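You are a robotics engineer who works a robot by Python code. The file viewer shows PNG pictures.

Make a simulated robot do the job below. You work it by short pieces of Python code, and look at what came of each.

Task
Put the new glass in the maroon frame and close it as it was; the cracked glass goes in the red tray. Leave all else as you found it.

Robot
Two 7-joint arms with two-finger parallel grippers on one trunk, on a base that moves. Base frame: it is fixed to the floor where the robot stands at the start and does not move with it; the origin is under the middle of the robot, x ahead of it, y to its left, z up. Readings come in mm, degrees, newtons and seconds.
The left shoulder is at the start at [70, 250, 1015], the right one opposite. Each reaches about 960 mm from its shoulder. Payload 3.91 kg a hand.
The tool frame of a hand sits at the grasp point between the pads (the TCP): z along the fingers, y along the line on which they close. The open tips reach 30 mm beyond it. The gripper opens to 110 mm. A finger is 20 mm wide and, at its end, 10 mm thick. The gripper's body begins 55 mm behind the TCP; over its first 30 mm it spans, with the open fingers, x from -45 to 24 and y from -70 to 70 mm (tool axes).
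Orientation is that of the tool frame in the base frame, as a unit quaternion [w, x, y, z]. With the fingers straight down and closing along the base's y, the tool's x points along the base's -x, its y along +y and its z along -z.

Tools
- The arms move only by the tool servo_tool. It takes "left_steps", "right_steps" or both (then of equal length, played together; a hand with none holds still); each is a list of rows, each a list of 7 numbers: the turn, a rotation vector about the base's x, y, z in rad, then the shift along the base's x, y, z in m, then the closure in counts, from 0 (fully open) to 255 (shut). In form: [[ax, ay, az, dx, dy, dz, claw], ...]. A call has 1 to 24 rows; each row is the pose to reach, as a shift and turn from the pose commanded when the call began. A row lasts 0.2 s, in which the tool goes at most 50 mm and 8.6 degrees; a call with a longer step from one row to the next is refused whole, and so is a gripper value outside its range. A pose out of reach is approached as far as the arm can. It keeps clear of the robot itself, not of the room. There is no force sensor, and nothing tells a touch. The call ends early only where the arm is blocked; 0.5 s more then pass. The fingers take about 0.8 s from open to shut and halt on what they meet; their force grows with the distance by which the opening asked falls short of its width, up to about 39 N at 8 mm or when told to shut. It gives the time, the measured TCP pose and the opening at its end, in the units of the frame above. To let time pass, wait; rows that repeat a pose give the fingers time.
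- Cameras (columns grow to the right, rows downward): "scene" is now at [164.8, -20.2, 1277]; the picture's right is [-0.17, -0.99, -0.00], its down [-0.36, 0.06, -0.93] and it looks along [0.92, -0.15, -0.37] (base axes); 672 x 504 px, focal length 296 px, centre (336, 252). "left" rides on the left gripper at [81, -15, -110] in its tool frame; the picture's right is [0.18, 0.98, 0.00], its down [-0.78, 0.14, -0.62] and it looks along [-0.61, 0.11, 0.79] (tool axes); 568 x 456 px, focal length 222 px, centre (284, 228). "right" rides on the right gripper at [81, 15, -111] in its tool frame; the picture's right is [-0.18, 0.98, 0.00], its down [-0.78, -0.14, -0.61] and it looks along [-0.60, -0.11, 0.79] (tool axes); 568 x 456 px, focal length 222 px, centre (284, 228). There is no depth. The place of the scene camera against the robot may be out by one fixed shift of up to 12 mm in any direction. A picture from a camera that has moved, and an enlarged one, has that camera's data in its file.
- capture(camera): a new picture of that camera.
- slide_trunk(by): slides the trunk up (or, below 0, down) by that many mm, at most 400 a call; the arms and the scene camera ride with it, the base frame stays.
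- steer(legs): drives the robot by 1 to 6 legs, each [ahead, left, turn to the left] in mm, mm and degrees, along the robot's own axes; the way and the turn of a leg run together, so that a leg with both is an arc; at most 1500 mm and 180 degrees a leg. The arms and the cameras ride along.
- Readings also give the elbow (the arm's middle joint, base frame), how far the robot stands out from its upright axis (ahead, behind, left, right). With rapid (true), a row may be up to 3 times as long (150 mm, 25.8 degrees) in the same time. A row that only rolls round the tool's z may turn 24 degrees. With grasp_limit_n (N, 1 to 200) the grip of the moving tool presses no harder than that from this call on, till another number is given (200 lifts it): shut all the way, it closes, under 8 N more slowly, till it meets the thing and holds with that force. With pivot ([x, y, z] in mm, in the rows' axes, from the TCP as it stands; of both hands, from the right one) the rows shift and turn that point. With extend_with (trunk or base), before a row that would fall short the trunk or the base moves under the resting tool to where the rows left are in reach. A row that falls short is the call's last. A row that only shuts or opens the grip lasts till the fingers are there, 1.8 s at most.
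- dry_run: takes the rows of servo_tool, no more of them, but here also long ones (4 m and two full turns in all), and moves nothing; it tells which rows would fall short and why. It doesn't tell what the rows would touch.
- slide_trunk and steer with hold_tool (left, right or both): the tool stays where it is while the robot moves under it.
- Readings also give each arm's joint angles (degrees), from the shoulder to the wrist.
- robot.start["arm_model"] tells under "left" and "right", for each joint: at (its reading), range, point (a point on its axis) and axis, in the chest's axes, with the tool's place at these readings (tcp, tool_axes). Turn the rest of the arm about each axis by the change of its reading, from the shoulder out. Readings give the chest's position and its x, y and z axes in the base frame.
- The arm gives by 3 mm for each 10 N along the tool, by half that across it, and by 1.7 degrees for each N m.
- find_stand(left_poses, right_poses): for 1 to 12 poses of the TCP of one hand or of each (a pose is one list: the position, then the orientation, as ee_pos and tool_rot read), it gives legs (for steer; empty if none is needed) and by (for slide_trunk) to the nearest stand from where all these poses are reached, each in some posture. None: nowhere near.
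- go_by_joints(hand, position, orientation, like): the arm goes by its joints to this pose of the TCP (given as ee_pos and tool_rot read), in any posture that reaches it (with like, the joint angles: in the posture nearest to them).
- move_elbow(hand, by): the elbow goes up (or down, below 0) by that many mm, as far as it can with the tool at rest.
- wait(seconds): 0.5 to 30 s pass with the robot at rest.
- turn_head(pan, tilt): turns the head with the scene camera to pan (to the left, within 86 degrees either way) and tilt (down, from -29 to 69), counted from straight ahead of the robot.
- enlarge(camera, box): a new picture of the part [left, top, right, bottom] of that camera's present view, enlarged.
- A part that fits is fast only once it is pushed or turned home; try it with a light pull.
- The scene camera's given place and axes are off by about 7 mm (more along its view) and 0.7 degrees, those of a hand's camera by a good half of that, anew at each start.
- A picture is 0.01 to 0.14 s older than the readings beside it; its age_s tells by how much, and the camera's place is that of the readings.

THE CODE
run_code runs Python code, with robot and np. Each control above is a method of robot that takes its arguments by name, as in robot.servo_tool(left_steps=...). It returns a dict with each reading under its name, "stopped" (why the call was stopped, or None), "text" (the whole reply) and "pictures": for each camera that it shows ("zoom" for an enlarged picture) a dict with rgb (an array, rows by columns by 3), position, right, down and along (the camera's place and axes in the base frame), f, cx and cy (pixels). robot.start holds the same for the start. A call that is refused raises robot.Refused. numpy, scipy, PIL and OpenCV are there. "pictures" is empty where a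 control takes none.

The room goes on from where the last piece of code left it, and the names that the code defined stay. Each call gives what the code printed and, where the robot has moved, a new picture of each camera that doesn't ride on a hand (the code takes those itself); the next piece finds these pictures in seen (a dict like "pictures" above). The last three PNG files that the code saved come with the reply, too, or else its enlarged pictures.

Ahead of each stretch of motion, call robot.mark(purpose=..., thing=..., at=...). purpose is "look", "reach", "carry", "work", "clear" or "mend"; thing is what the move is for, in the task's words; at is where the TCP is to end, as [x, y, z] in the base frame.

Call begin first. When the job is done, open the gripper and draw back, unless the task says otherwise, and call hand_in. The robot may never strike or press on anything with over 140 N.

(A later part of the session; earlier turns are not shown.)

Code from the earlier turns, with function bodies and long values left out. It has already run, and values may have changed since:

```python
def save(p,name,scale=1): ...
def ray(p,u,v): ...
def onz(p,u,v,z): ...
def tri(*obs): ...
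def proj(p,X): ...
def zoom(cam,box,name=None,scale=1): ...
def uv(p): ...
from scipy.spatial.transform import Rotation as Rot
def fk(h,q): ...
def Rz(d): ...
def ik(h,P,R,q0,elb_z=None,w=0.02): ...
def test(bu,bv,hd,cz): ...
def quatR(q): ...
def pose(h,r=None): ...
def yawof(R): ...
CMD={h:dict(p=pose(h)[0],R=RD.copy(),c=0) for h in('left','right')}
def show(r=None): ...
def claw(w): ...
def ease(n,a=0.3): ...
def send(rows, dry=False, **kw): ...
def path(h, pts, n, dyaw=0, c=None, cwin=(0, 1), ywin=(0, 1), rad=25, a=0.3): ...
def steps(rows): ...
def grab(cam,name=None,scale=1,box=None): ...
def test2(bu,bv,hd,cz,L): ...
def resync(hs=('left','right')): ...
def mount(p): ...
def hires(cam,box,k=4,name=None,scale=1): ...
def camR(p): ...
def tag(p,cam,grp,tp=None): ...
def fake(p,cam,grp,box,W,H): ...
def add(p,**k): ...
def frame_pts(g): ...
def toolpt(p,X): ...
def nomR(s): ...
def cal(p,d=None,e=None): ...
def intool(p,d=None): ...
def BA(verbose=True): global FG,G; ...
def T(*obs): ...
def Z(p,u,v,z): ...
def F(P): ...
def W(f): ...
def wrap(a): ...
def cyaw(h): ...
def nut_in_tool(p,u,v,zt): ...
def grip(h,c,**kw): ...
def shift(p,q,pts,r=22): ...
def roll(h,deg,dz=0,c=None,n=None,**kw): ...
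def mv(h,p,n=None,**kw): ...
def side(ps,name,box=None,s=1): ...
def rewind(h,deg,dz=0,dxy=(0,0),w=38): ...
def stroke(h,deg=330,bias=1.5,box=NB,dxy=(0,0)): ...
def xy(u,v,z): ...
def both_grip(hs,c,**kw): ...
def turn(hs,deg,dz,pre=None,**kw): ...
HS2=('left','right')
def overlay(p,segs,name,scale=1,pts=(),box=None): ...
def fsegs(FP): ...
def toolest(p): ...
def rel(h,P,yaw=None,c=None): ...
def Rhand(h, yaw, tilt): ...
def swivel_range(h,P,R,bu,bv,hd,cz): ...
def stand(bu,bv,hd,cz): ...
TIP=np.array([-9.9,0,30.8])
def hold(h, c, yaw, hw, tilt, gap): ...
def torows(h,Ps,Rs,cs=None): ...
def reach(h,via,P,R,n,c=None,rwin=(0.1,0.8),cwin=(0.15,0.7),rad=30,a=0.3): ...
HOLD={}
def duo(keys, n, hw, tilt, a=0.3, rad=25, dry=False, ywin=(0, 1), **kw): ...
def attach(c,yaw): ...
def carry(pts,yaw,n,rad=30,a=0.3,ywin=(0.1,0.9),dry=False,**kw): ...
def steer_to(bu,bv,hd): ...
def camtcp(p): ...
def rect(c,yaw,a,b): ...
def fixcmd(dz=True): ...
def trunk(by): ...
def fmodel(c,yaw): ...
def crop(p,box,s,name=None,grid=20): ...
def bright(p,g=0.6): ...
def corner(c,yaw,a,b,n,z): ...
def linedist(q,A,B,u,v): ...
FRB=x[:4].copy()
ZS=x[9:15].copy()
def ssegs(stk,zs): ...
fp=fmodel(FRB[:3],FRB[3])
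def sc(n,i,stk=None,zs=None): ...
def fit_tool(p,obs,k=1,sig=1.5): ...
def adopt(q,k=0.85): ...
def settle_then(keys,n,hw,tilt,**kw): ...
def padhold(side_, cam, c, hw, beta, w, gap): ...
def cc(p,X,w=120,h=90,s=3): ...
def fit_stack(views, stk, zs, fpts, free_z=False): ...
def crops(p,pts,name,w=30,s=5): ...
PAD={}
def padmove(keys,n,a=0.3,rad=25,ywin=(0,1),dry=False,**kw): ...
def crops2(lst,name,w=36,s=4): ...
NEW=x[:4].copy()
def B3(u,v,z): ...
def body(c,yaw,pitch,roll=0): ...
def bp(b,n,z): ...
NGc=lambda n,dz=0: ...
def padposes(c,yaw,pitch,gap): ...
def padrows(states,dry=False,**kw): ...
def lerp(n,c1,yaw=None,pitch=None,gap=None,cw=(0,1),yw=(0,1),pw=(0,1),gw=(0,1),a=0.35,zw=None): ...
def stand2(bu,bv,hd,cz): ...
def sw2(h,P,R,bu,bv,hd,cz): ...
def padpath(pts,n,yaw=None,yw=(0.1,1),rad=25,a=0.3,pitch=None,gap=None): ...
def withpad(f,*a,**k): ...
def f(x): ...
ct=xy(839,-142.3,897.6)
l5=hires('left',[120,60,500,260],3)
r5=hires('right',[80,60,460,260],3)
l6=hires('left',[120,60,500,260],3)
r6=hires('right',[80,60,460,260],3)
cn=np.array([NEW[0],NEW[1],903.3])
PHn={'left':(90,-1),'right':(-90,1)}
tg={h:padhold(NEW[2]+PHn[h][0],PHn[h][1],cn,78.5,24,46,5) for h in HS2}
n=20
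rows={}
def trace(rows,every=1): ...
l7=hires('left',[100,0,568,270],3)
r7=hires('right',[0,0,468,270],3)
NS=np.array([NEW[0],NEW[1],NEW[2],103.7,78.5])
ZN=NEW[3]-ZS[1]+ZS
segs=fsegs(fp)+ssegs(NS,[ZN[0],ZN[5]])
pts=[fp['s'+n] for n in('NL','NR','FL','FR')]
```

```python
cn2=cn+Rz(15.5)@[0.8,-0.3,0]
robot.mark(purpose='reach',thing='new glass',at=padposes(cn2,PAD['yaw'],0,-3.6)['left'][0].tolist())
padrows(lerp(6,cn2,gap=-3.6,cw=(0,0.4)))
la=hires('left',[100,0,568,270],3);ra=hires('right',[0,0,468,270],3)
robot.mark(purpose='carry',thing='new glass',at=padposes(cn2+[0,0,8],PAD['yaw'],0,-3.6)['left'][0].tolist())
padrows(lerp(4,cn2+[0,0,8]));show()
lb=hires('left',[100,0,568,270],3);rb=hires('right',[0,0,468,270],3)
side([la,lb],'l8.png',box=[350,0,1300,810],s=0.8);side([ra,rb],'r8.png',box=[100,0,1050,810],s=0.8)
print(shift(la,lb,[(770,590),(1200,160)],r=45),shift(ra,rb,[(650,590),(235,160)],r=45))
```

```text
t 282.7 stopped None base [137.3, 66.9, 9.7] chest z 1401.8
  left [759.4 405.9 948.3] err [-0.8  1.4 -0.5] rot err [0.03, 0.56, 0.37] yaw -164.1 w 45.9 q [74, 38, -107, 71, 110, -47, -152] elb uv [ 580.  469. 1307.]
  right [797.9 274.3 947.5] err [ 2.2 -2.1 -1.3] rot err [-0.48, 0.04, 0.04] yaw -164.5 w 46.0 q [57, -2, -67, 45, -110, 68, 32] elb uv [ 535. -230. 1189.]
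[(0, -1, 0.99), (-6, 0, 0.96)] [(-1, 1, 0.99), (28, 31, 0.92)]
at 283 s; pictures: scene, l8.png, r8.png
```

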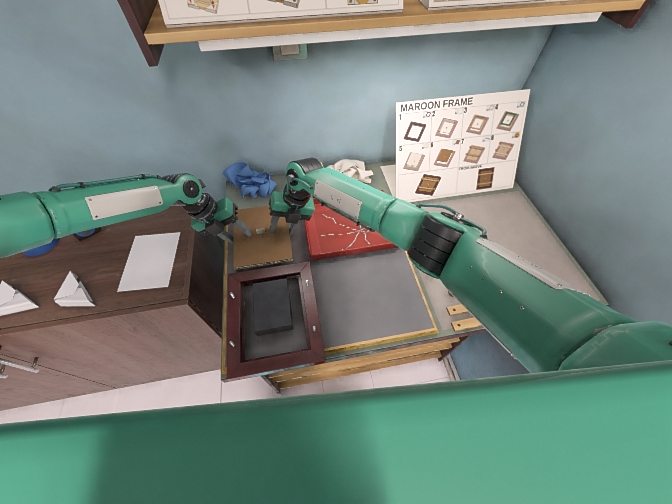

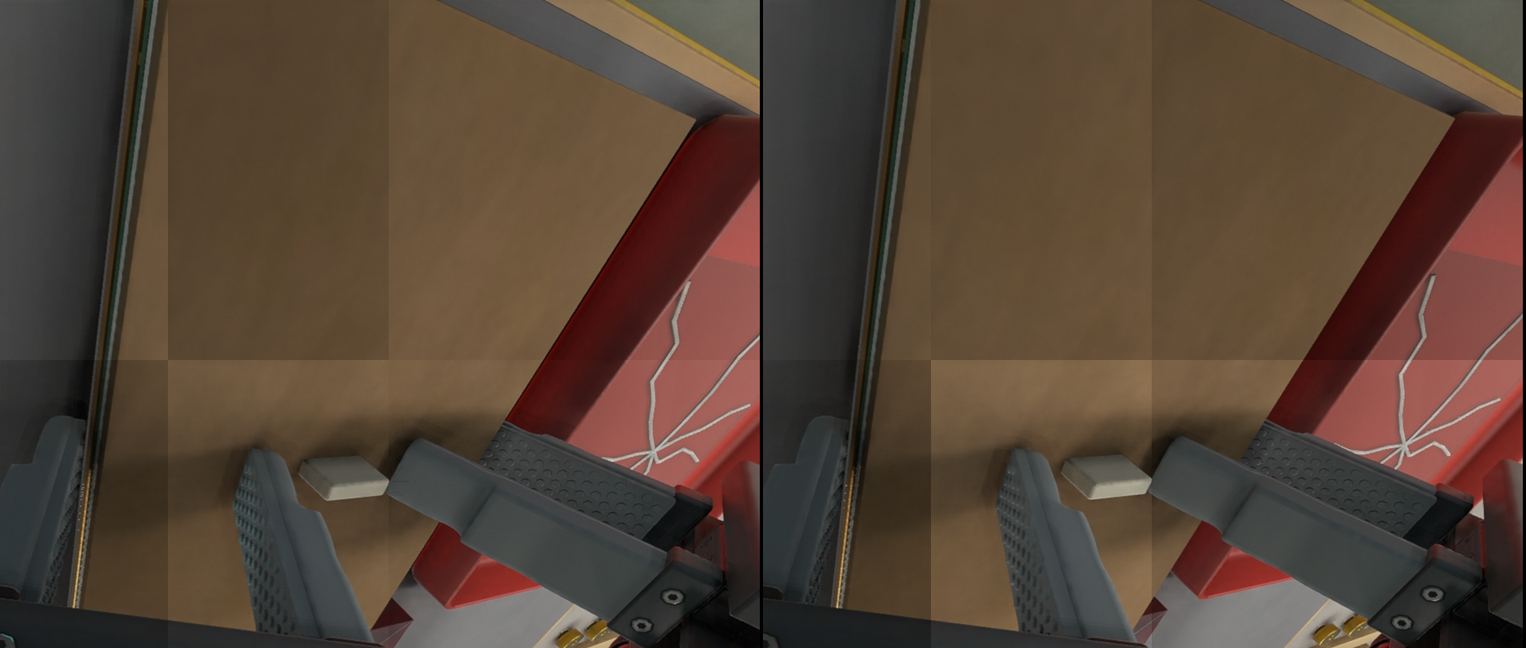

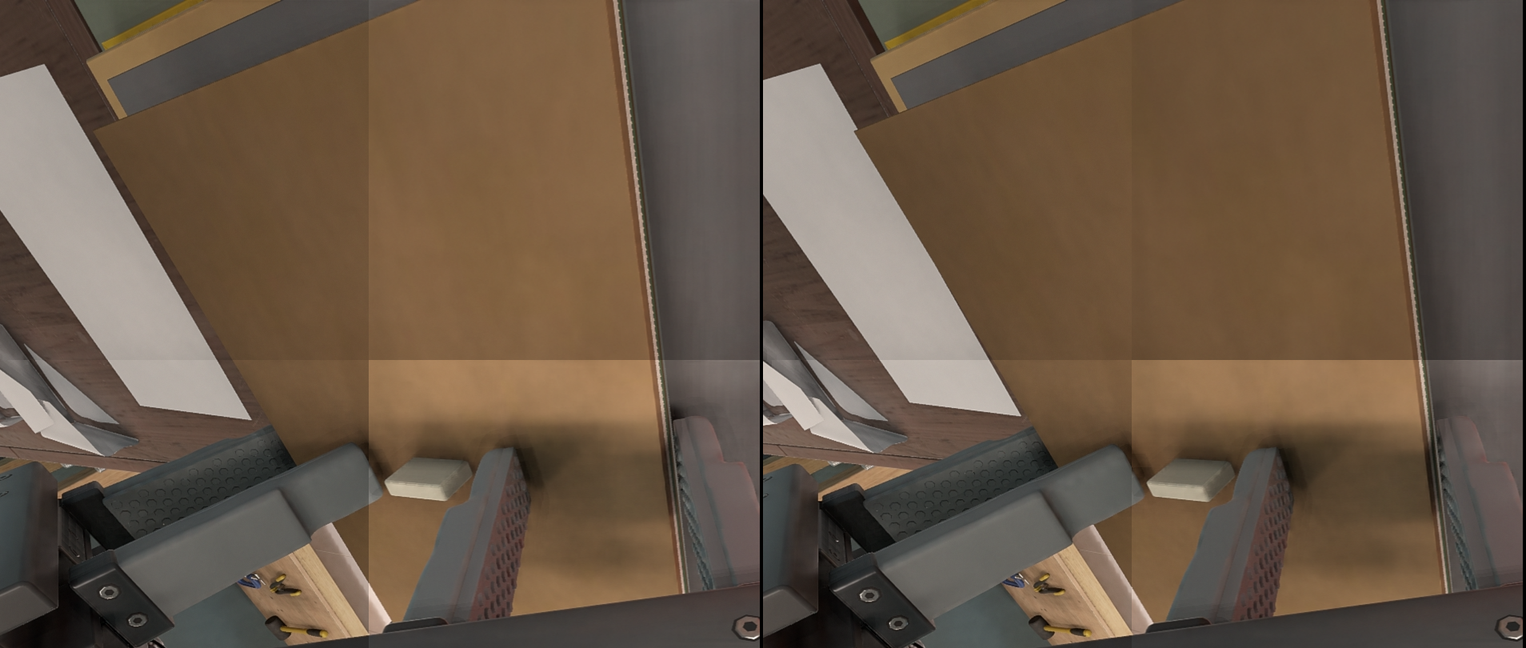

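```python
cb=np.array([FRB[0],FRB[1],926.0])
S3=padpath([np.r_[PAD['c'][:2],949],np.r_[cb[:2],949],cb],24,yaw=float(FRB[3]),rad=16,yw=(0.2,0.8))
print(padrows(S3,dry=True))
print([uv(s[0]).round().astype(int).tolist() for s in S3])
robot.mark(purpose='carry',thing='new glass',at=padposes(*S3[-1])['left'][0].tolist())
padrows(S3);show()
l9=hires('left',[100,0,568,270],3);r9=hires('right',[0,0,468,270],3)
SB=np.array([FRB[0],FRB[1],FRB[3],103.7,78.5]);ZH=ZS+4.7
segs=fsegs(fp)+ssegs(SB,[ZH[0],ZH[5]]);pts=[fp['s'+n] for n in('NL','NR','FL','FR')]
overlay(bright(l9),segs,'l9.png',pts=pts);overlay(bright(r9),segs,'r9.png',pts=pts)
```

```text
([(np.float64(17.7), np.float64(0.0)), (np.float64(17.7), np.float64(0.0))], 'every row is in reach')
[[840, 123, 913], [840, 123, 916], [840, 123, 922], [840, 123, 931], [838, 123, 942], [828, 122, 949], [812, 121, 949], [794, 120, 949], [776, 119, 949], [759, 118, 949], [741, 117, 949], [723, 115, 949], [706, 114, 949], [688, 113, 949], [670, 112, 949], [653, 111, 949], [635, 110, 949], [619, 109, 949], [605, 108, 949], [595, 107, 945], [593, 107, 937], [593, 107, 931], [593, 107, 927], [593, 107, 926]]
t 287.9 stopped None base [137.3, 66.9, 9.7] chest z 1404.3
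  left [522.9 324.7 963.6] err [-2.8  1.1  0.1] rot err [0.13, 0.71, 0.38] yaw -164.0 w 46.2 q [77, 53, -120, 118, 68, -36, -104] elb uv [ 518.  559. 1335.]
  right [562.1 193.4 963.7] err [ 0.8 -2.2  0.2] rot err [-0.46, -0.09, 0.05] yaw -164.4 w 45.8 q [41, 21, -73, 103, -126, 74, 67] elb uv [ 435. -376. 1119.]
at 288 s; pictures: scene, l9.png, r9.png
```

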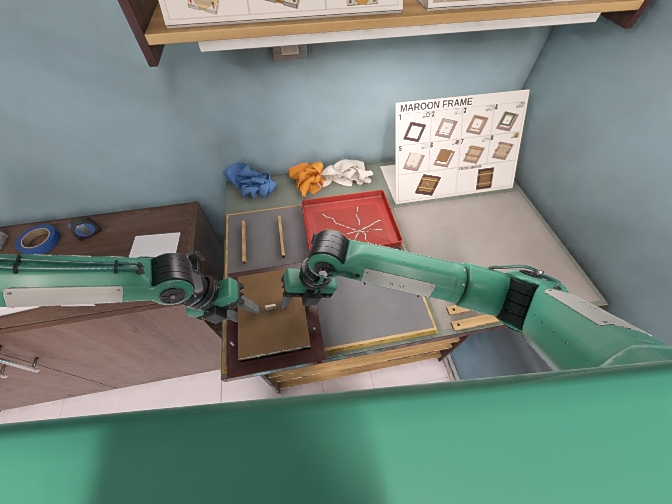

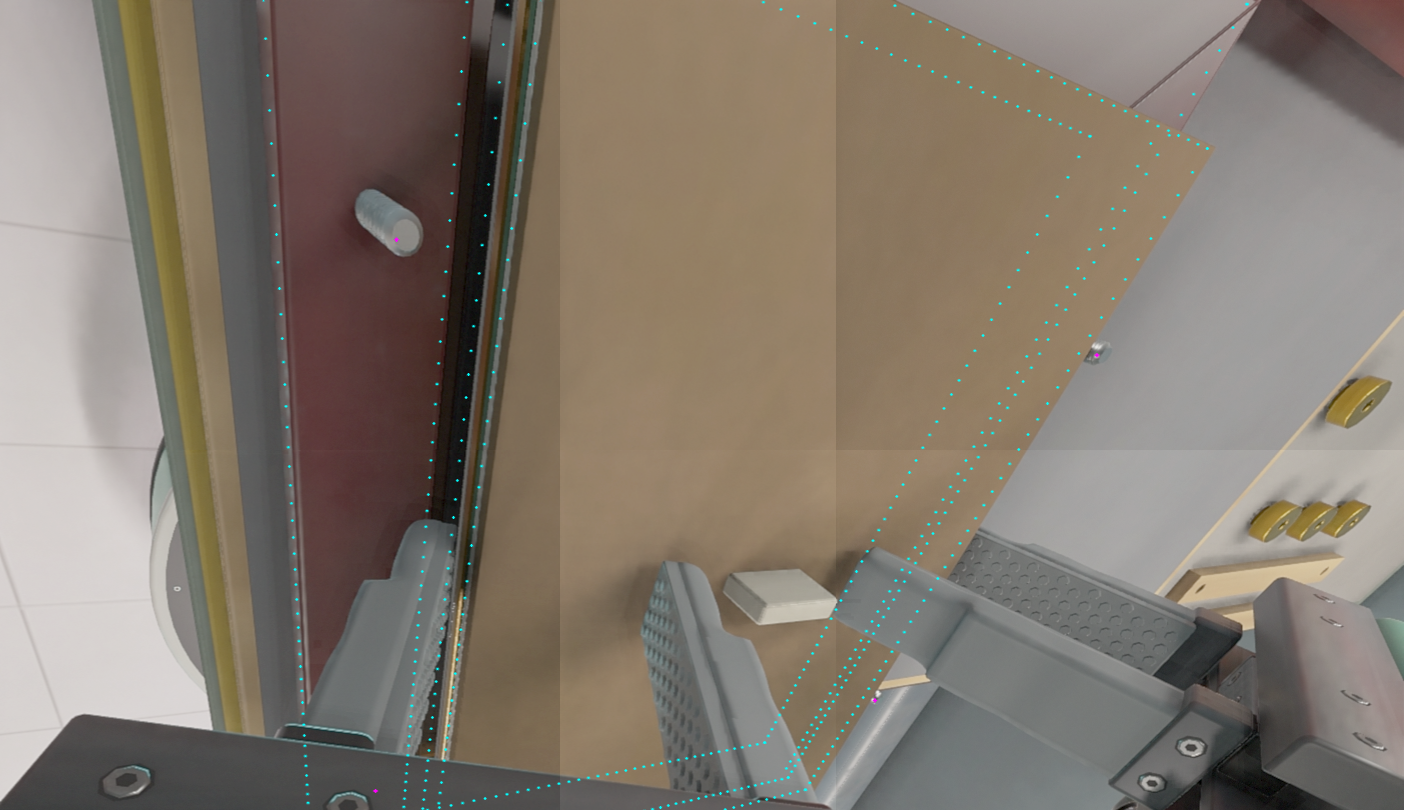

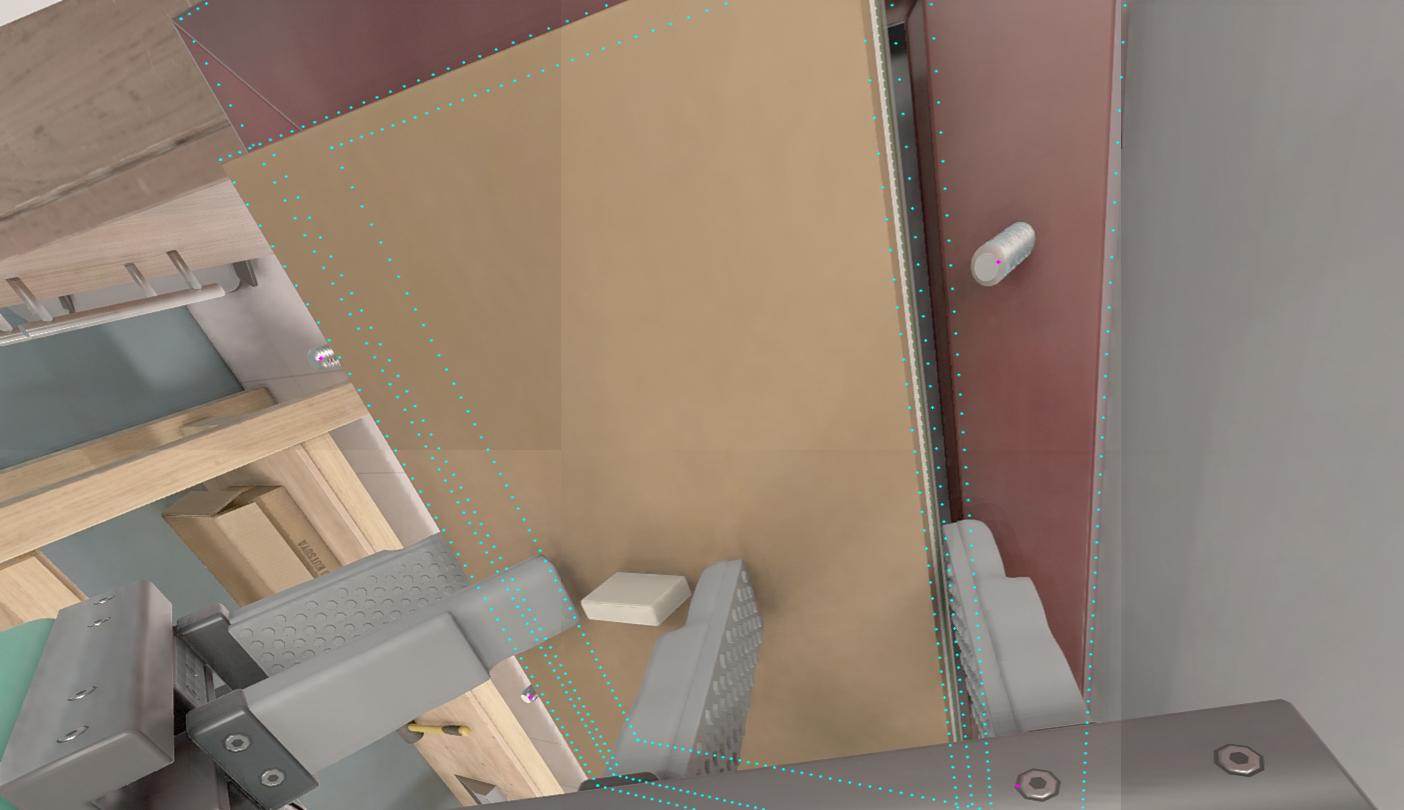

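```python
crops2([(l9,fp['sFL']),(l9,fp['sFR']),(l9,fp['sNR']),(l9,sc('FR',5,SB,ZH)),(l9,fp['oFR'])],'c1.png',w=30,s=5)
crops2([(r9,fp['sFR']),(r9,fp['sFL']),(r9,fp['sNL']),(r9,sc('FL',5,SB,ZH)),(r9,fp['oFL'])],'c2.png',w=30,s=5)
s9=hires('scene',[215,265,335,385],6)
overlay(bright(s9),fsegs(fp)+ssegs(SB,[ZH[5]]),'s9.png',scale=1.5,pts=pts)
```

```text
[396.5 239.6] [1096.9  355.2] [874.9 700.4] [1207.3  148.5] [1247.1    4. ] 
[998.3 262.1] [320.8 358.4] [530.6 697.1] [220.6 159.8] [181.1  18.9]
at 288 s; pictures: c1.png, c2.png, s9.png
```

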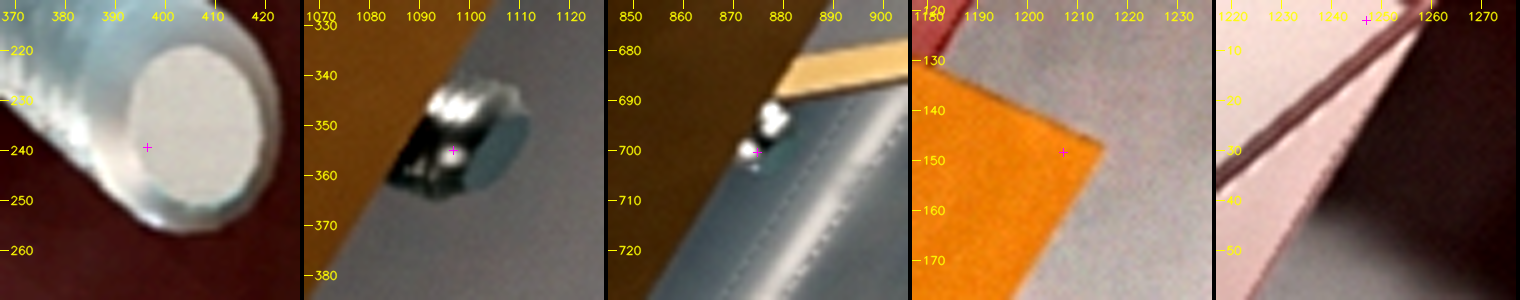

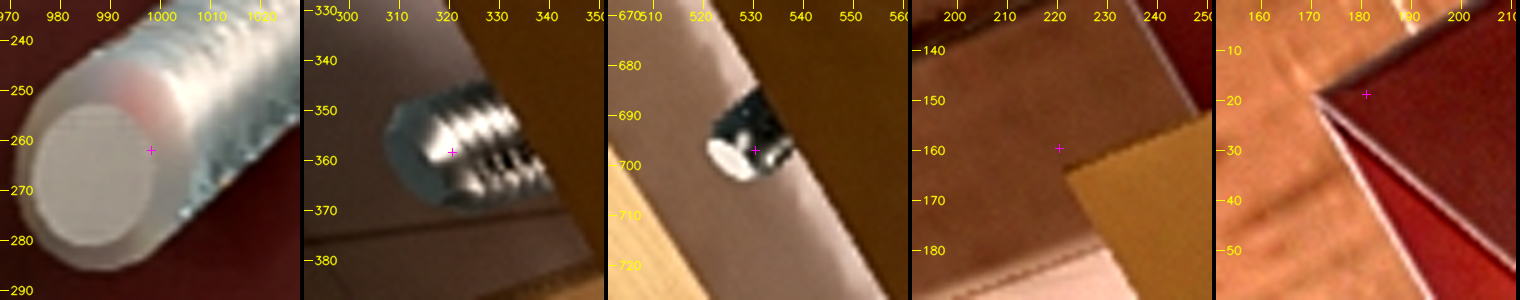

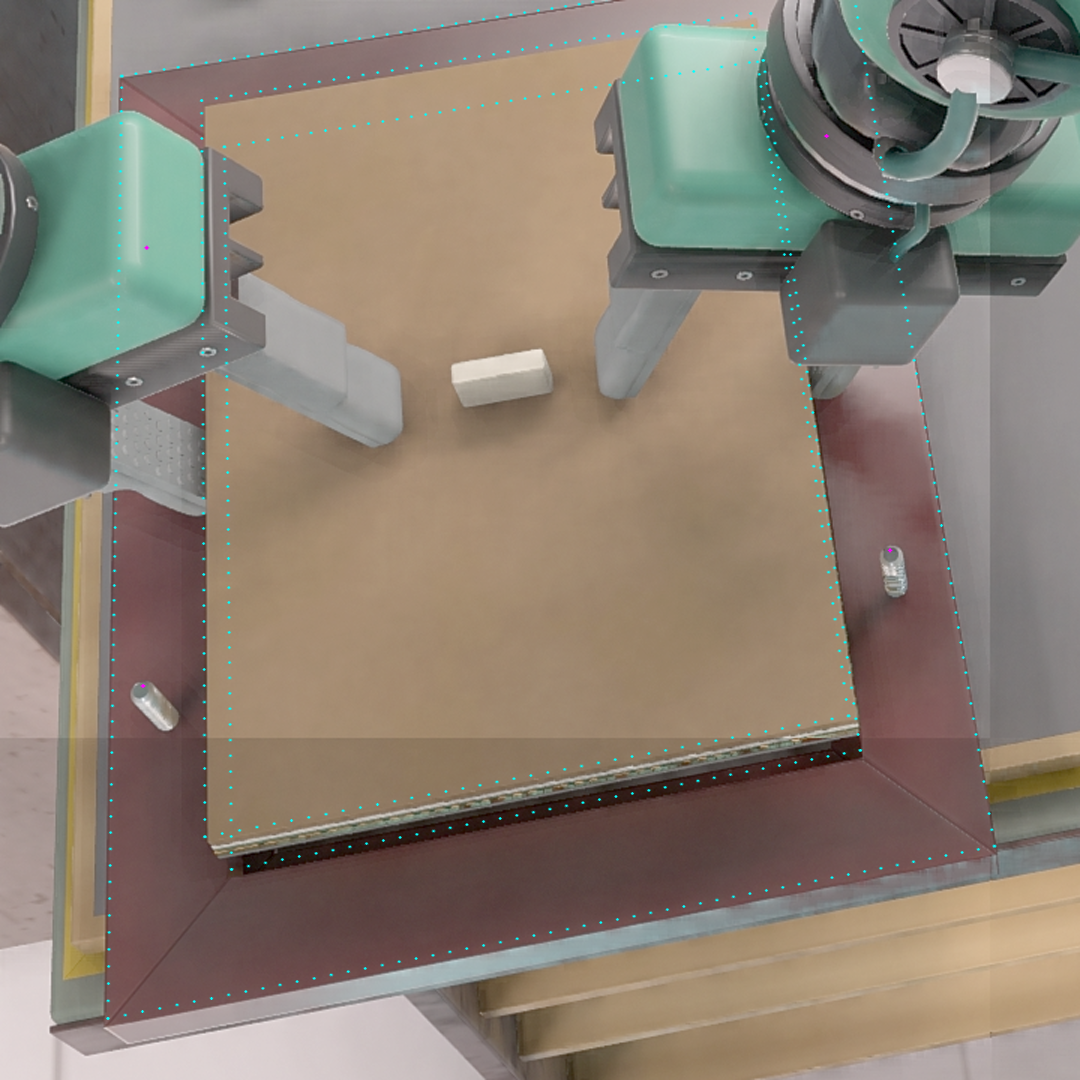

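```python
k=1/1.5
views=[(l9,[('sFL',406,235.3),('sFR',1105.5,355.3),('sNR',879.5,700.5),('oFR',1260,-2)],[('FR',5,1215.3,147.3)]),
       (r9,[('sFR',986.3,266.7),('sFL',313,360.5),('sNL',525.5,698.8),('oFL',171,19)],[('FL',5,221.5,164.7)]),
       (s9,[('oFL',120*k,78*k),('oNL',106*k,1026*k),('oNR',997*k,855*k),('sNL',142*k,689*k),('sNR',892*k,554*k),('iNR',862*k,758*k)],[('FL',5,205*k,107*k),('NL',5,208*k,845*k),('NR',5,858*k,721*k)])]
o,Q=fit_stack(views,SB,ZH,fp,free_z=True)
print('offset in frame axes',(Rz(-FRB[3])@np.r_[o[:2]-FRB[:2],0]).round(2).tolist(),'yaw',o[2]-FRB[3])
for q,(p,fo,so) in zip(Q,views): print([(n,(proj(q,fp[n])-[u,v]).round(1).tolist()) for n,u,v in fo])
```

```text
rms 0.65 stack [543.34, 258.33, 15.75, -1.13]
  left [-1.58, 1.21, -0.93] [0.1, 0.66, 0.23]
  right [1.04, -2.36, -1.03] [-0.44, 0.03, 0.14]
offset in frame axes [-0.51, -1.17, 0.0] yaw 0.17943726565294504
[('sFL', [-0.8, 0.2]), ('sFR', [0.6, -1.6]), ('sNR', [0.3, -0.3]), ('oFR', [-0.2, 1.5])]
[('sFR', [0.8, -0.3]), ('sFL', [0.1, -0.4]), ('sNL', [-0.1, -0.5]), ('oFL', [0.6, 0.9])]
[('oFL', [1.0, 0.7]), ('oNL', [0.0, -1.1]), ('oNR', [-1.0, -1.8]), ('sNL', [-0.1, 1.2]), ('sNR', [-0.6, 1.0]), ('iNR', [-0.7, -1.4])]
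at 288 s; pictures: none, as the robot has not moved
```

```python
c1=np.r_[PAD['c'][:2],922.0]+Rz(FRB[3])@[0.5,0.6,0]
robot.mark(purpose='carry',thing='new glass',at=padposes(c1,PAD['yaw'],0,-3.6)['left'][0].tolist())
padrows(lerp(5,c1,yaw=PAD['yaw']-0.18,cw=(0,0.5),yw=(0,0.5),zw=(0,1)))
robot.mark(purpose='clear',thing='new glass',at=padposes(c1-[0,0,1],PAD['yaw'],0,3)['left'][0].tolist())
padrows(lerp(6,c1-[0,0,1],gap=3,cw=(0,0.4)));show()
l10=hires('left',[100,0,568,270],3);r10=hires('right',[0,0,468,270],3)
segs=fsegs(fp)+ssegs(SB,[ZS[0],ZS[5]])
overlay(bright(l10),segs,'l9.png',pts=pts);overlay(bright(r10),segs,'r9.png',pts=pts)
crops2([(l10,fp['sFL']),(l10,fp['sFR']),(l10,sc('FR',5,SB,ZS)),(l10,fp['oFR']),(r10,fp['sFR']),(r10,fp['sFL']),(r10,sc('FL',5,SB,ZS)),(r10,fp['oFL'])],'c1.png',w=24,s=4)
```

```text
t 291.3 stopped None base [137.3, 66.9, 9.7] chest z 1404.3
  left [522.8 328.9 959.8] err [-1.7 -1.8  1.3] rot err [-0.19, 0.51, 0.35] yaw -164.3 w 45.3 q [77, 54, -120, 117, 68, -35, -105] elb uv [ 515.  559. 1337.]
  right [563.1 188.8 957.8] err [-0.1 -1.1 -0.7] rot err [-0.0, 0.06, 0.36] yaw -164.2 w 45.4 q [40, 21, -73, 103, -126, 73, 66] elb uv [ 435. -377. 1118.]
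[440.4 257.4] [1120.6  362.6] [1213.4  155.7] [1272.4   12.3] [957.6 274.3] [296.7 365. ] [211.9 165.3] [154.   25.3]
at 291 s; pictures: scene, l9.png, r9.png, c1.png
```

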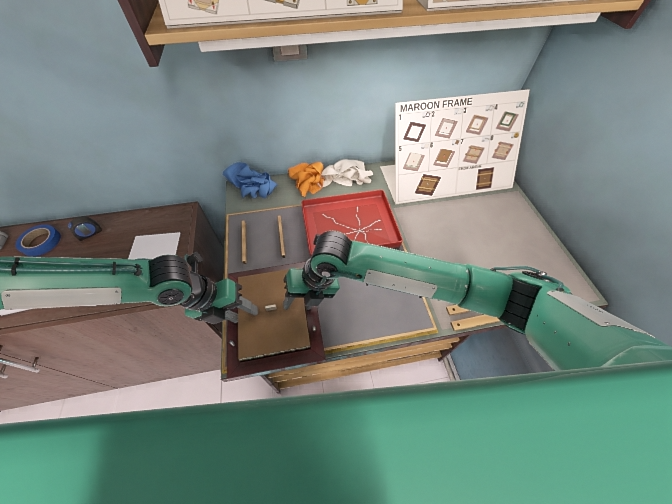

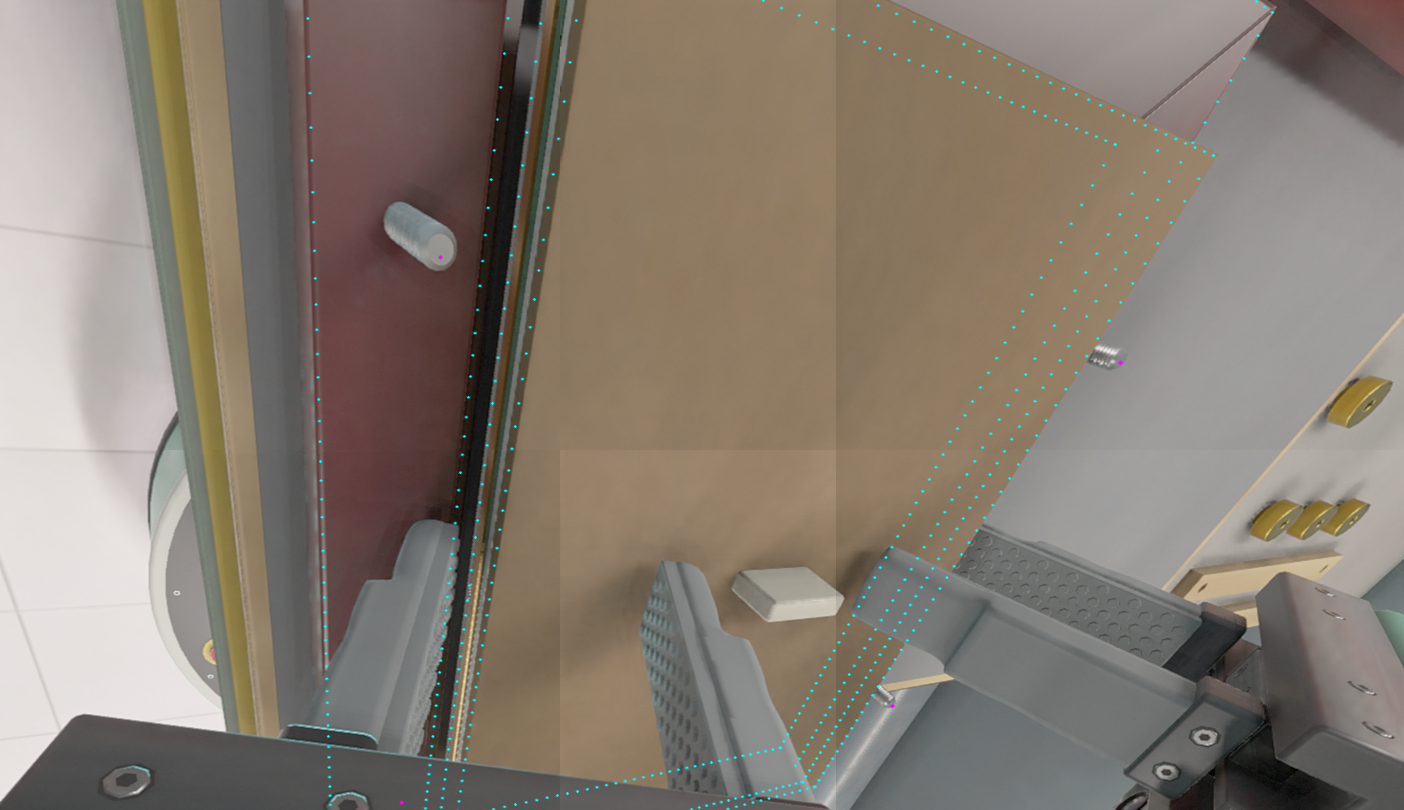

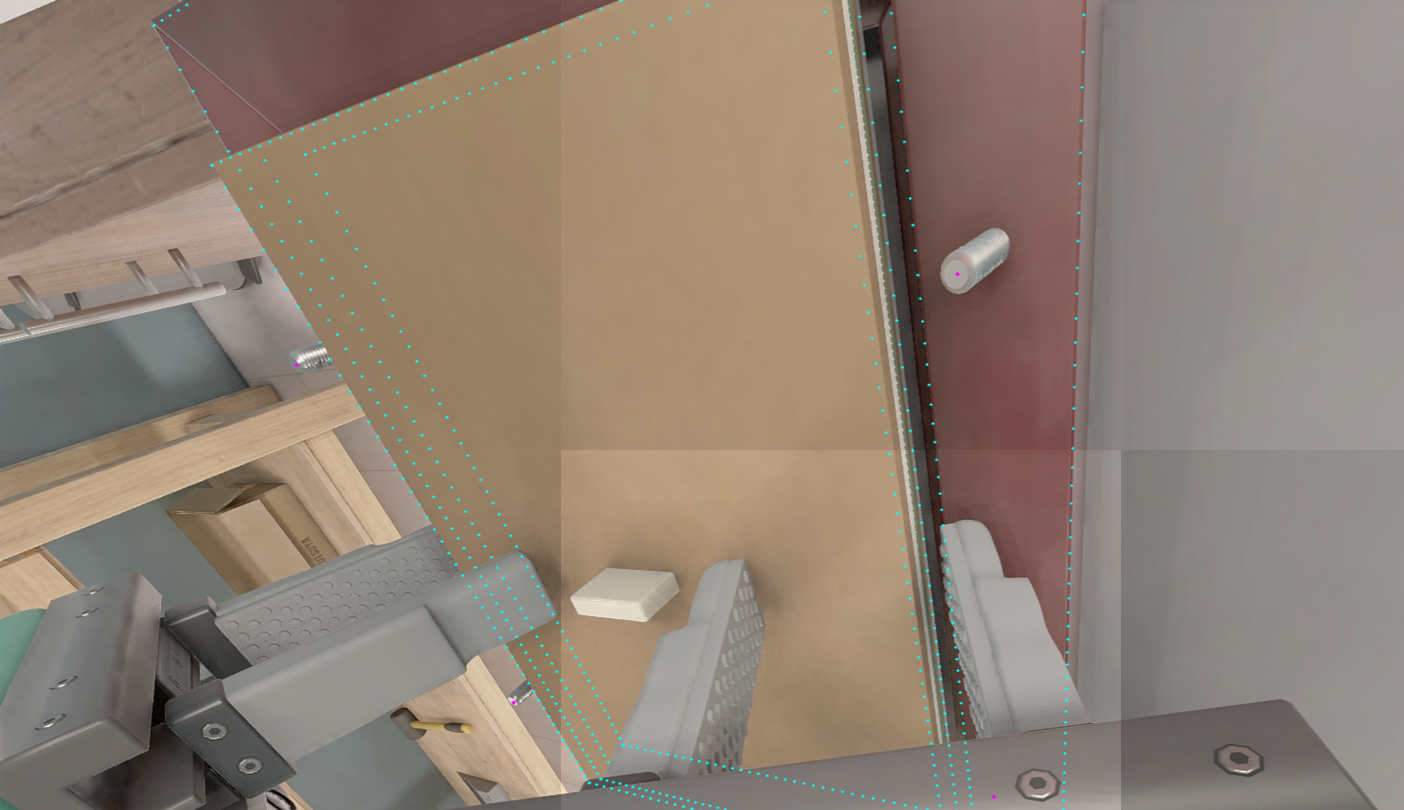

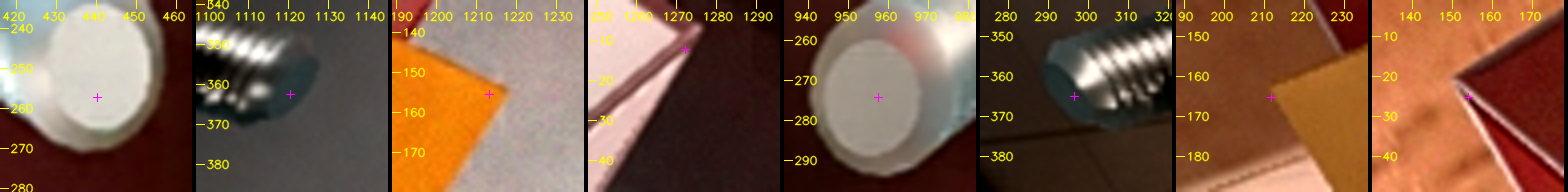

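```python
views=[(l10,[('sFL',441.2,250),('sFR',1121.3,360.5),('oFR',1277,7)],[('FR',5,1218,154.5)]),
       (r10,[('sFR',956,274.5),('sFL',295,363),('oFL',150,20.5)],[('FL',5,211.5,163)])]
o,Q=fit_stack(views,SB,ZS,fp)
print('offset in frame axes',(Rz(-FRB[3])@np.r_[o[:2]-FRB[:2],0]).round(2).tolist(),'yaw',o[2]-FRB[3])
print(TIP)
cs=np.array([FRB[0],FRB[1],921.0])
tg={h:hold(h,cs,FRB[3],78.5,0.3,4) for h in HS2}
n=20;rows={}
for h,s in(('left',1),('right',-1)):
    ov=Rz(FRB[3])@[0,s,0.]
    rows[h]=reach(h,[CMD[h]['p']+[0,0,30]+3*ov,tg[h][0]+[0,0,30]+2*ov],*tg[h],n,c=claw(70),rwin=(0.2,0.8),cwin=(0.25,0.75),rad=14)
print([steps(rows[h]) for h in HS2]);print(send(rows,dry=True));trace(rows)
```

```text
rms 0.4 stack [543.47, 258.6, 15.55, 0.0]
  left [-1.04, -1.21, 0.46] [-0.2, 0.43, 0.33]
  right [0.07, -0.59, -0.32] [-0.02, 0.13, 0.39]
offset in frame axes [-0.31, -0.94, 0.0] yaw -0.02808975592055951
[-9.9  0.  30.8]
[(np.float64(5.1), np.float64(11.0)), (np.float64(5.1), np.float64(11.0))]
every row is in reach
0 l [[593, 198, 917], [593, 189, 921], [593, 147, 940], [593, 138, 944]] r [[593, 77, 944], [593, 68, 940], [593, 26, 921], [593, 17, 917]]
1 l [[593, 198, 919], [593, 189, 923], [593, 147, 941], [593, 138, 945]] r [[593, 77, 945], [593, 68, 941], [593, 26, 923], [593, 17, 919]]
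2 l [[593, 199, 921], [593, 189, 925], [593, 147, 943], [593, 138, 948]] r [[593, 77, 948], [593, 68, 944], [593, 26, 925], [593, 17, 921]]
3 l [[593, 199, 924], [593, 190, 928], [593, 148, 946], [593, 139, 951]] r [[593, 77, 951], [593, 67, 947], [593, 25, 928], [593, 16, 924]]
4 l [[593, 199, 927], [593, 190, 931], [593, 148, 950], [593, 139, 954]] r [[593, 76, 954], [593, 67, 950], [593, 25, 932], [593, 16, 928]]
5 l [[592, 200, 932], [592, 191, 936], [594, 149, 955], [595, 140, 959]] r [[595, 76, 959], [594, 66, 955], [593, 24, 936], [592, 15, 932]]
6 l [[587, 202, 938], [589, 193, 941], [600, 150, 958], [602, 141, 962]] r [[602, 74, 962], [600, 65, 959], [589, 22, 942], [587, 13, 938]]
7 l [[581, 206, 943], [585, 197, 946], [605, 153, 962], [609, 144, 965]] r [[609, 70, 965], [605, 62, 962], [585, 18, 946], [581, 9, 943]]
8 l [[574, 210, 946], [580, 202, 949], [611, 159, 963], [616, 152, 966]] r [[617, 63, 966], [611, 55, 963], [581, 12, 949], [575, 4, 946]]
9 l [[568, 214, 946], [575, 207, 949], [616, 168, 961], [623, 161, 963]] r [[623, 54, 963], [616, 47, 961], [576, 8, 949], [568, 1, 947]]
10 l [[561, 215, 945], [570, 209, 946], [620, 176, 956], [629, 171, 957]] r [[629, 44, 958], [621, 38, 956], [570, 5, 947], [562, -1, 945]]
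11 l [[555, 213, 942], [565, 209, 943], [624, 184, 950], [633, 180, 951]] r [[634, 34, 951], [625, 30, 950], [566, 5, 943], [556, 1, 942]]
12 l [[550, 208, 939], [560, 206, 939], [627, 192, 943], [637, 190, 943]] r [[637, 25, 944], [628, 23, 943], [561, 8, 940], [551, 5, 939]]
13 l [[548, 202, 936], [558, 201, 936], [628, 199, 936], [638, 199, 936]] r [[638, 16, 937], [628, 15, 937], [558, 12, 936], [548, 12, 936]]
14 l [[547, 200, 931], [557, 200, 931], [627, 200, 931], [637, 200, 931]] r [[638, 14, 932], [628, 14, 932], [558, 14, 932], [548, 14, 932]]
15 l [[547, 200, 928], [557, 200, 928], [627, 200, 928], [637, 200, 928]] r [[638, 14, 928], [628, 14, 928], [558, 14, 928], [548, 14, 928]]
16 l [[547, 199, 925], [557, 199, 925], [627, 200, 925], [637, 200, 925]] r [[638, 15, 925], [628, 14, 925], [558, 14, 925], [548, 14, 925]]
17 l [[547, 199, 923], [557, 199, 923], [627, 200, 923], [637, 200, 923]] r [[638, 15, 923], [628, 15, 923], [558, 14, 923], [548, 14, 923]]
18 l [[547, 199, 921], [557, 199, 921], [627, 200, 921], [637, 200, 921]] r [[638, 15, 921], [628, 15, 921], [558, 14, 921], [548, 14, 921]]
19 l [[547, 199, 921], [557, 199, 921], [627, 200, 921], [637, 200, 921]] r [[638, 15, 921], [628, 15, 921], [558, 14, 921], [548, 14, 921]]
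at 291 s; pictures: scene
```

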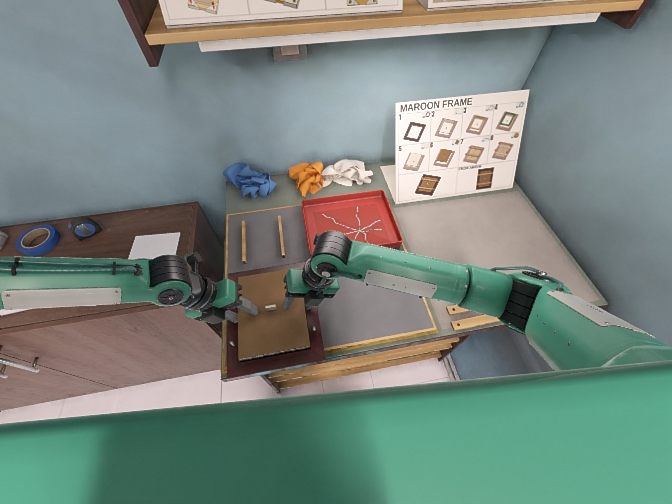

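```python
for q in Q: adopt(q,0.8)
n=23;rows={}
for h,s in(('left',1),('right',-1)):
    ov=Rz(FRB[3])@[0,s,0.]
    rows[h]=reach(h,[CMD[h]['p']+[0,0,36]+3*ov,tg[h][0]+[0,0,38]+2*ov],*tg[h],n,c=claw(70),rwin=(0.14,0.8),cwin=(0.22,0.72),rad=14,a=0.25)
print([steps(rows[h]) for h in HS2])
assert max(steps(rows[h])[1] for h in HS2)<8.6
robot.mark(purpose='reach',thing='stack of new glass, spacer, mat, print and back',at=tg['left'][0].tolist())
send(rows);show();HOLD.clear();HOLD.update(c=cs.copy(),yaw=float(FRB[3]),gap=4.,tilt=0.3)
l11=hires('left',[0,40,568,270],3);r11=hires('right',[0,40,568,270],3)
overlay(bright(l11),segs,'l9.png',pts=pts);overlay(bright(r11),segs,'r9.png',pts=pts)
```

```text
[(np.float64(4.9), np.float64(8.1)), (np.float64(4.9), np.float64(8.1))]
t 296.2 stopped None base [137.3, 66.9, 9.7] chest z 1406.5
  left [518.6 348.3 952.7] err [-0.1 -0.4  1. ] rot err [-0.4, -0.26, -0.21] yaw -74.6 w 70.0 q [67, 49, -108, 117, 59, -67, -8] elb uv [ 526.  534. 1294.]
  right [568.8 170.4 952.1] err [ 0.4 -0.   0.4] rot err [0.05, -0.2, -0.37] yaw 105.2 w 69.3 q [34, 11, -66, 99, -144, 102, 154] elb uv [ 418. -311. 1082.]
at 296 s; pictures: scene, l9.png, r9.png
```

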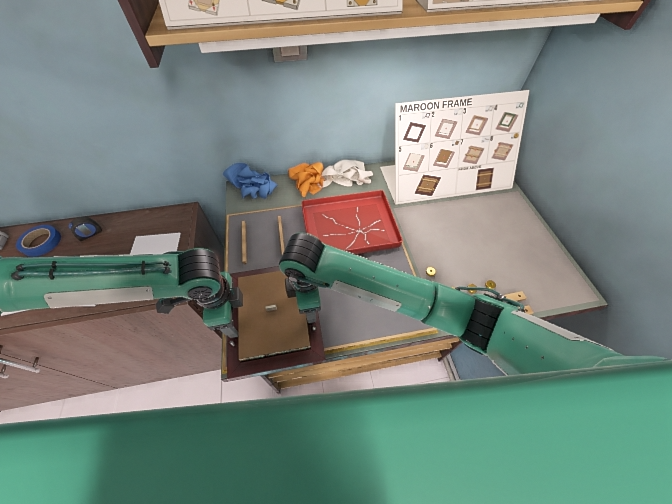

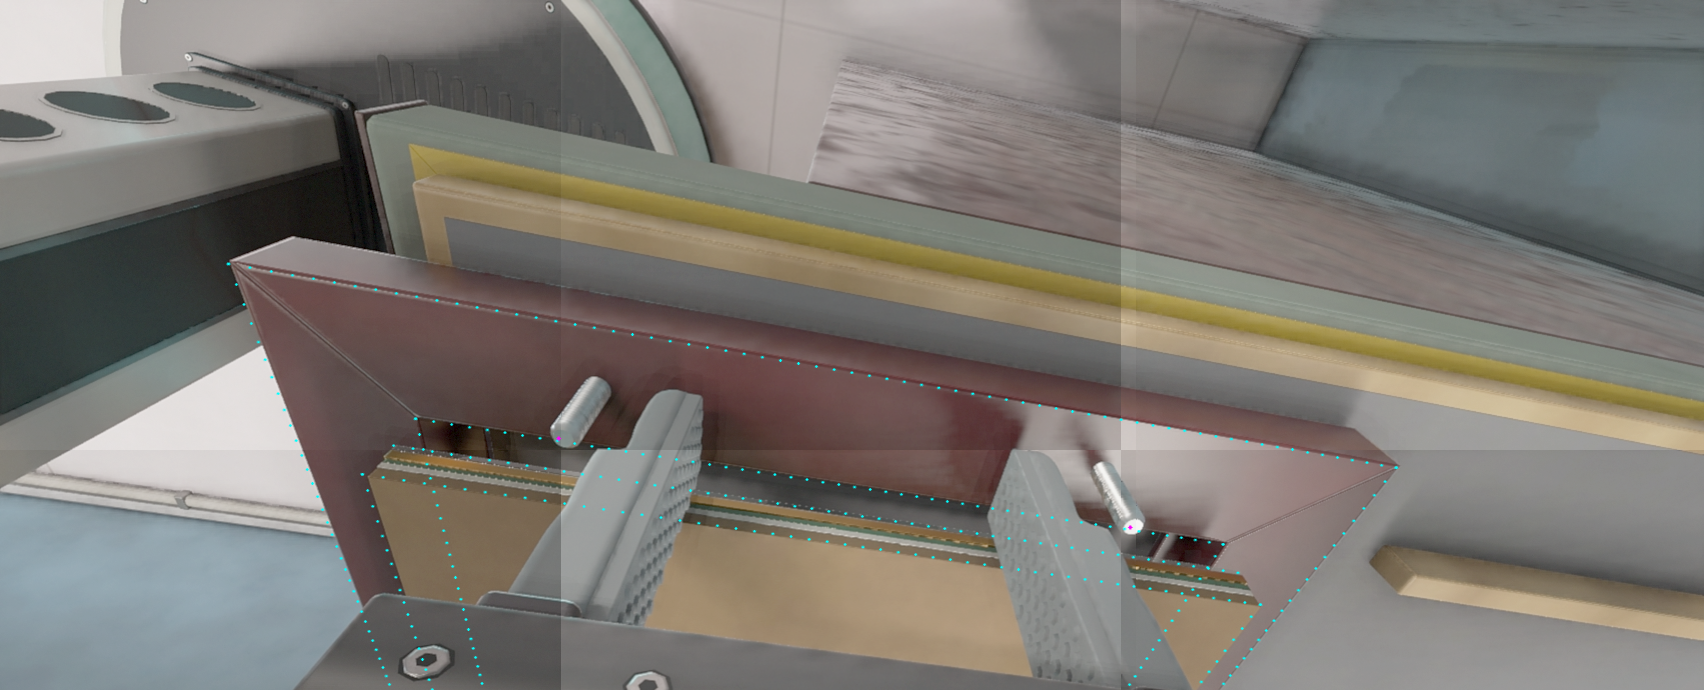

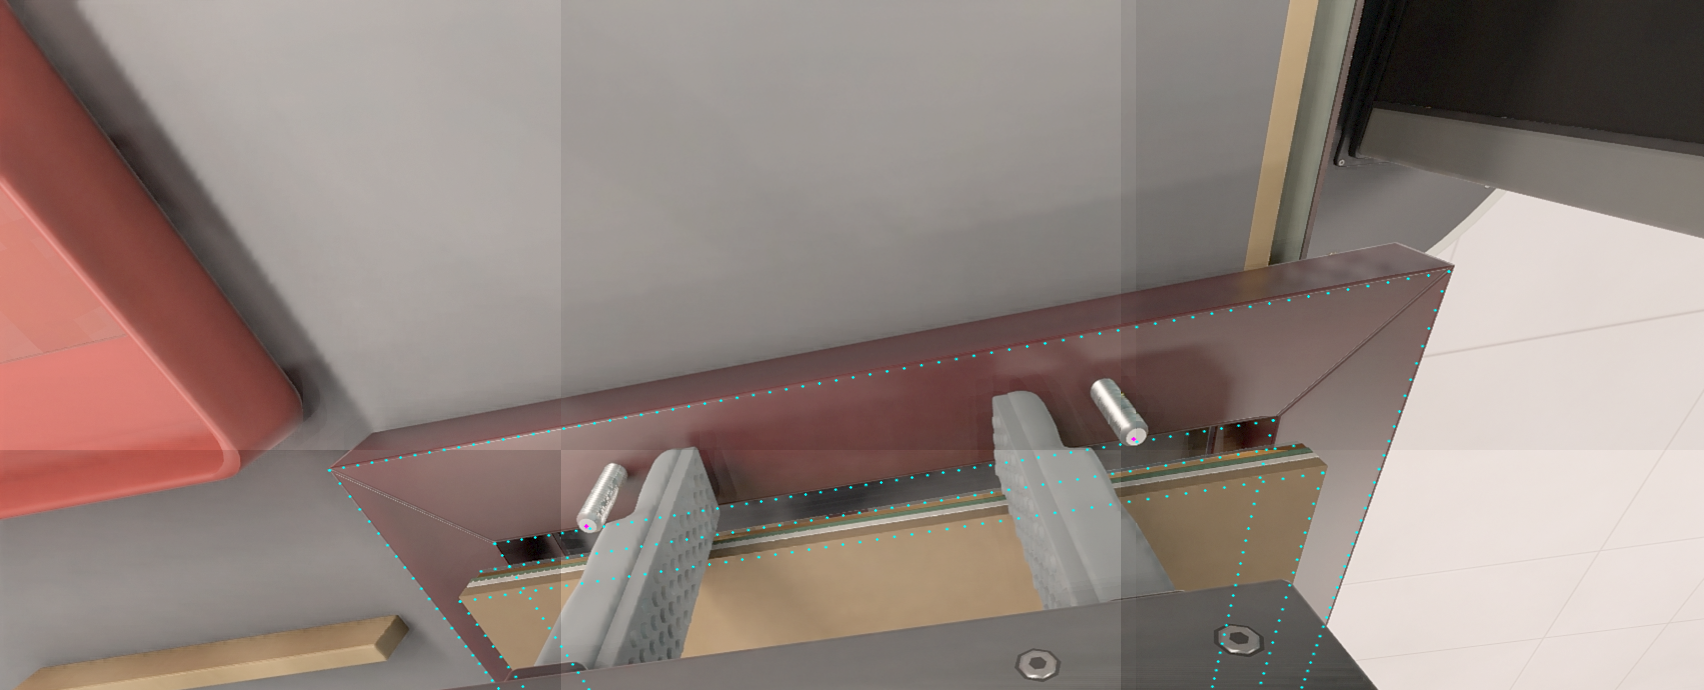

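```python
crops2([(l11,fp[k]) for k in('oNL','iNL','sNL','sFL','iFL','oFL')],'c1.png',w=24,s=5)
crops2([(r11,fp[k]) for k in('oFR','iFR','sFR','sNR','iNR','oNR')],'c2.png',w=24,s=5)
def cornerpics(name,stk=None,zs=None,w=14):
    out=[]
    for h,ns in(('left',('NL','FL')),('right',('FR','NR'))):
        b=grab(h)
        for n in ns:
            X=sc(n,3,SB if stk is None else stk,zs);c=proj(cal(b),X)
            x0=int(np.clip(c[0]-47,0,568-95));y0=int(c[1]-38);p=grab(h,box=[x0,y0,x0+95,y0+76]);out.append((p,X))
    crops2(out,name,w=60,s=3.5);return [p for p,_ in out]
CP=cornerpics('c3.png')
```

```text
[228.5 263.9] [415.6 418.8] [558.7 438.4] [1130.3  527.5] [1223.1  544.3] [1396.2  467.8] 
[329.6 470.2] [494.8 543.8] [586.4 526.3] [1133.7  439.2] [1273.2  420.3] [1449.   271.6] 
[286.1 230.6] [284.1 230.7] [285.5 231.7] [282.4 229.6]
at 296 s; pictures: c1.png, c2.png, c3.png
```

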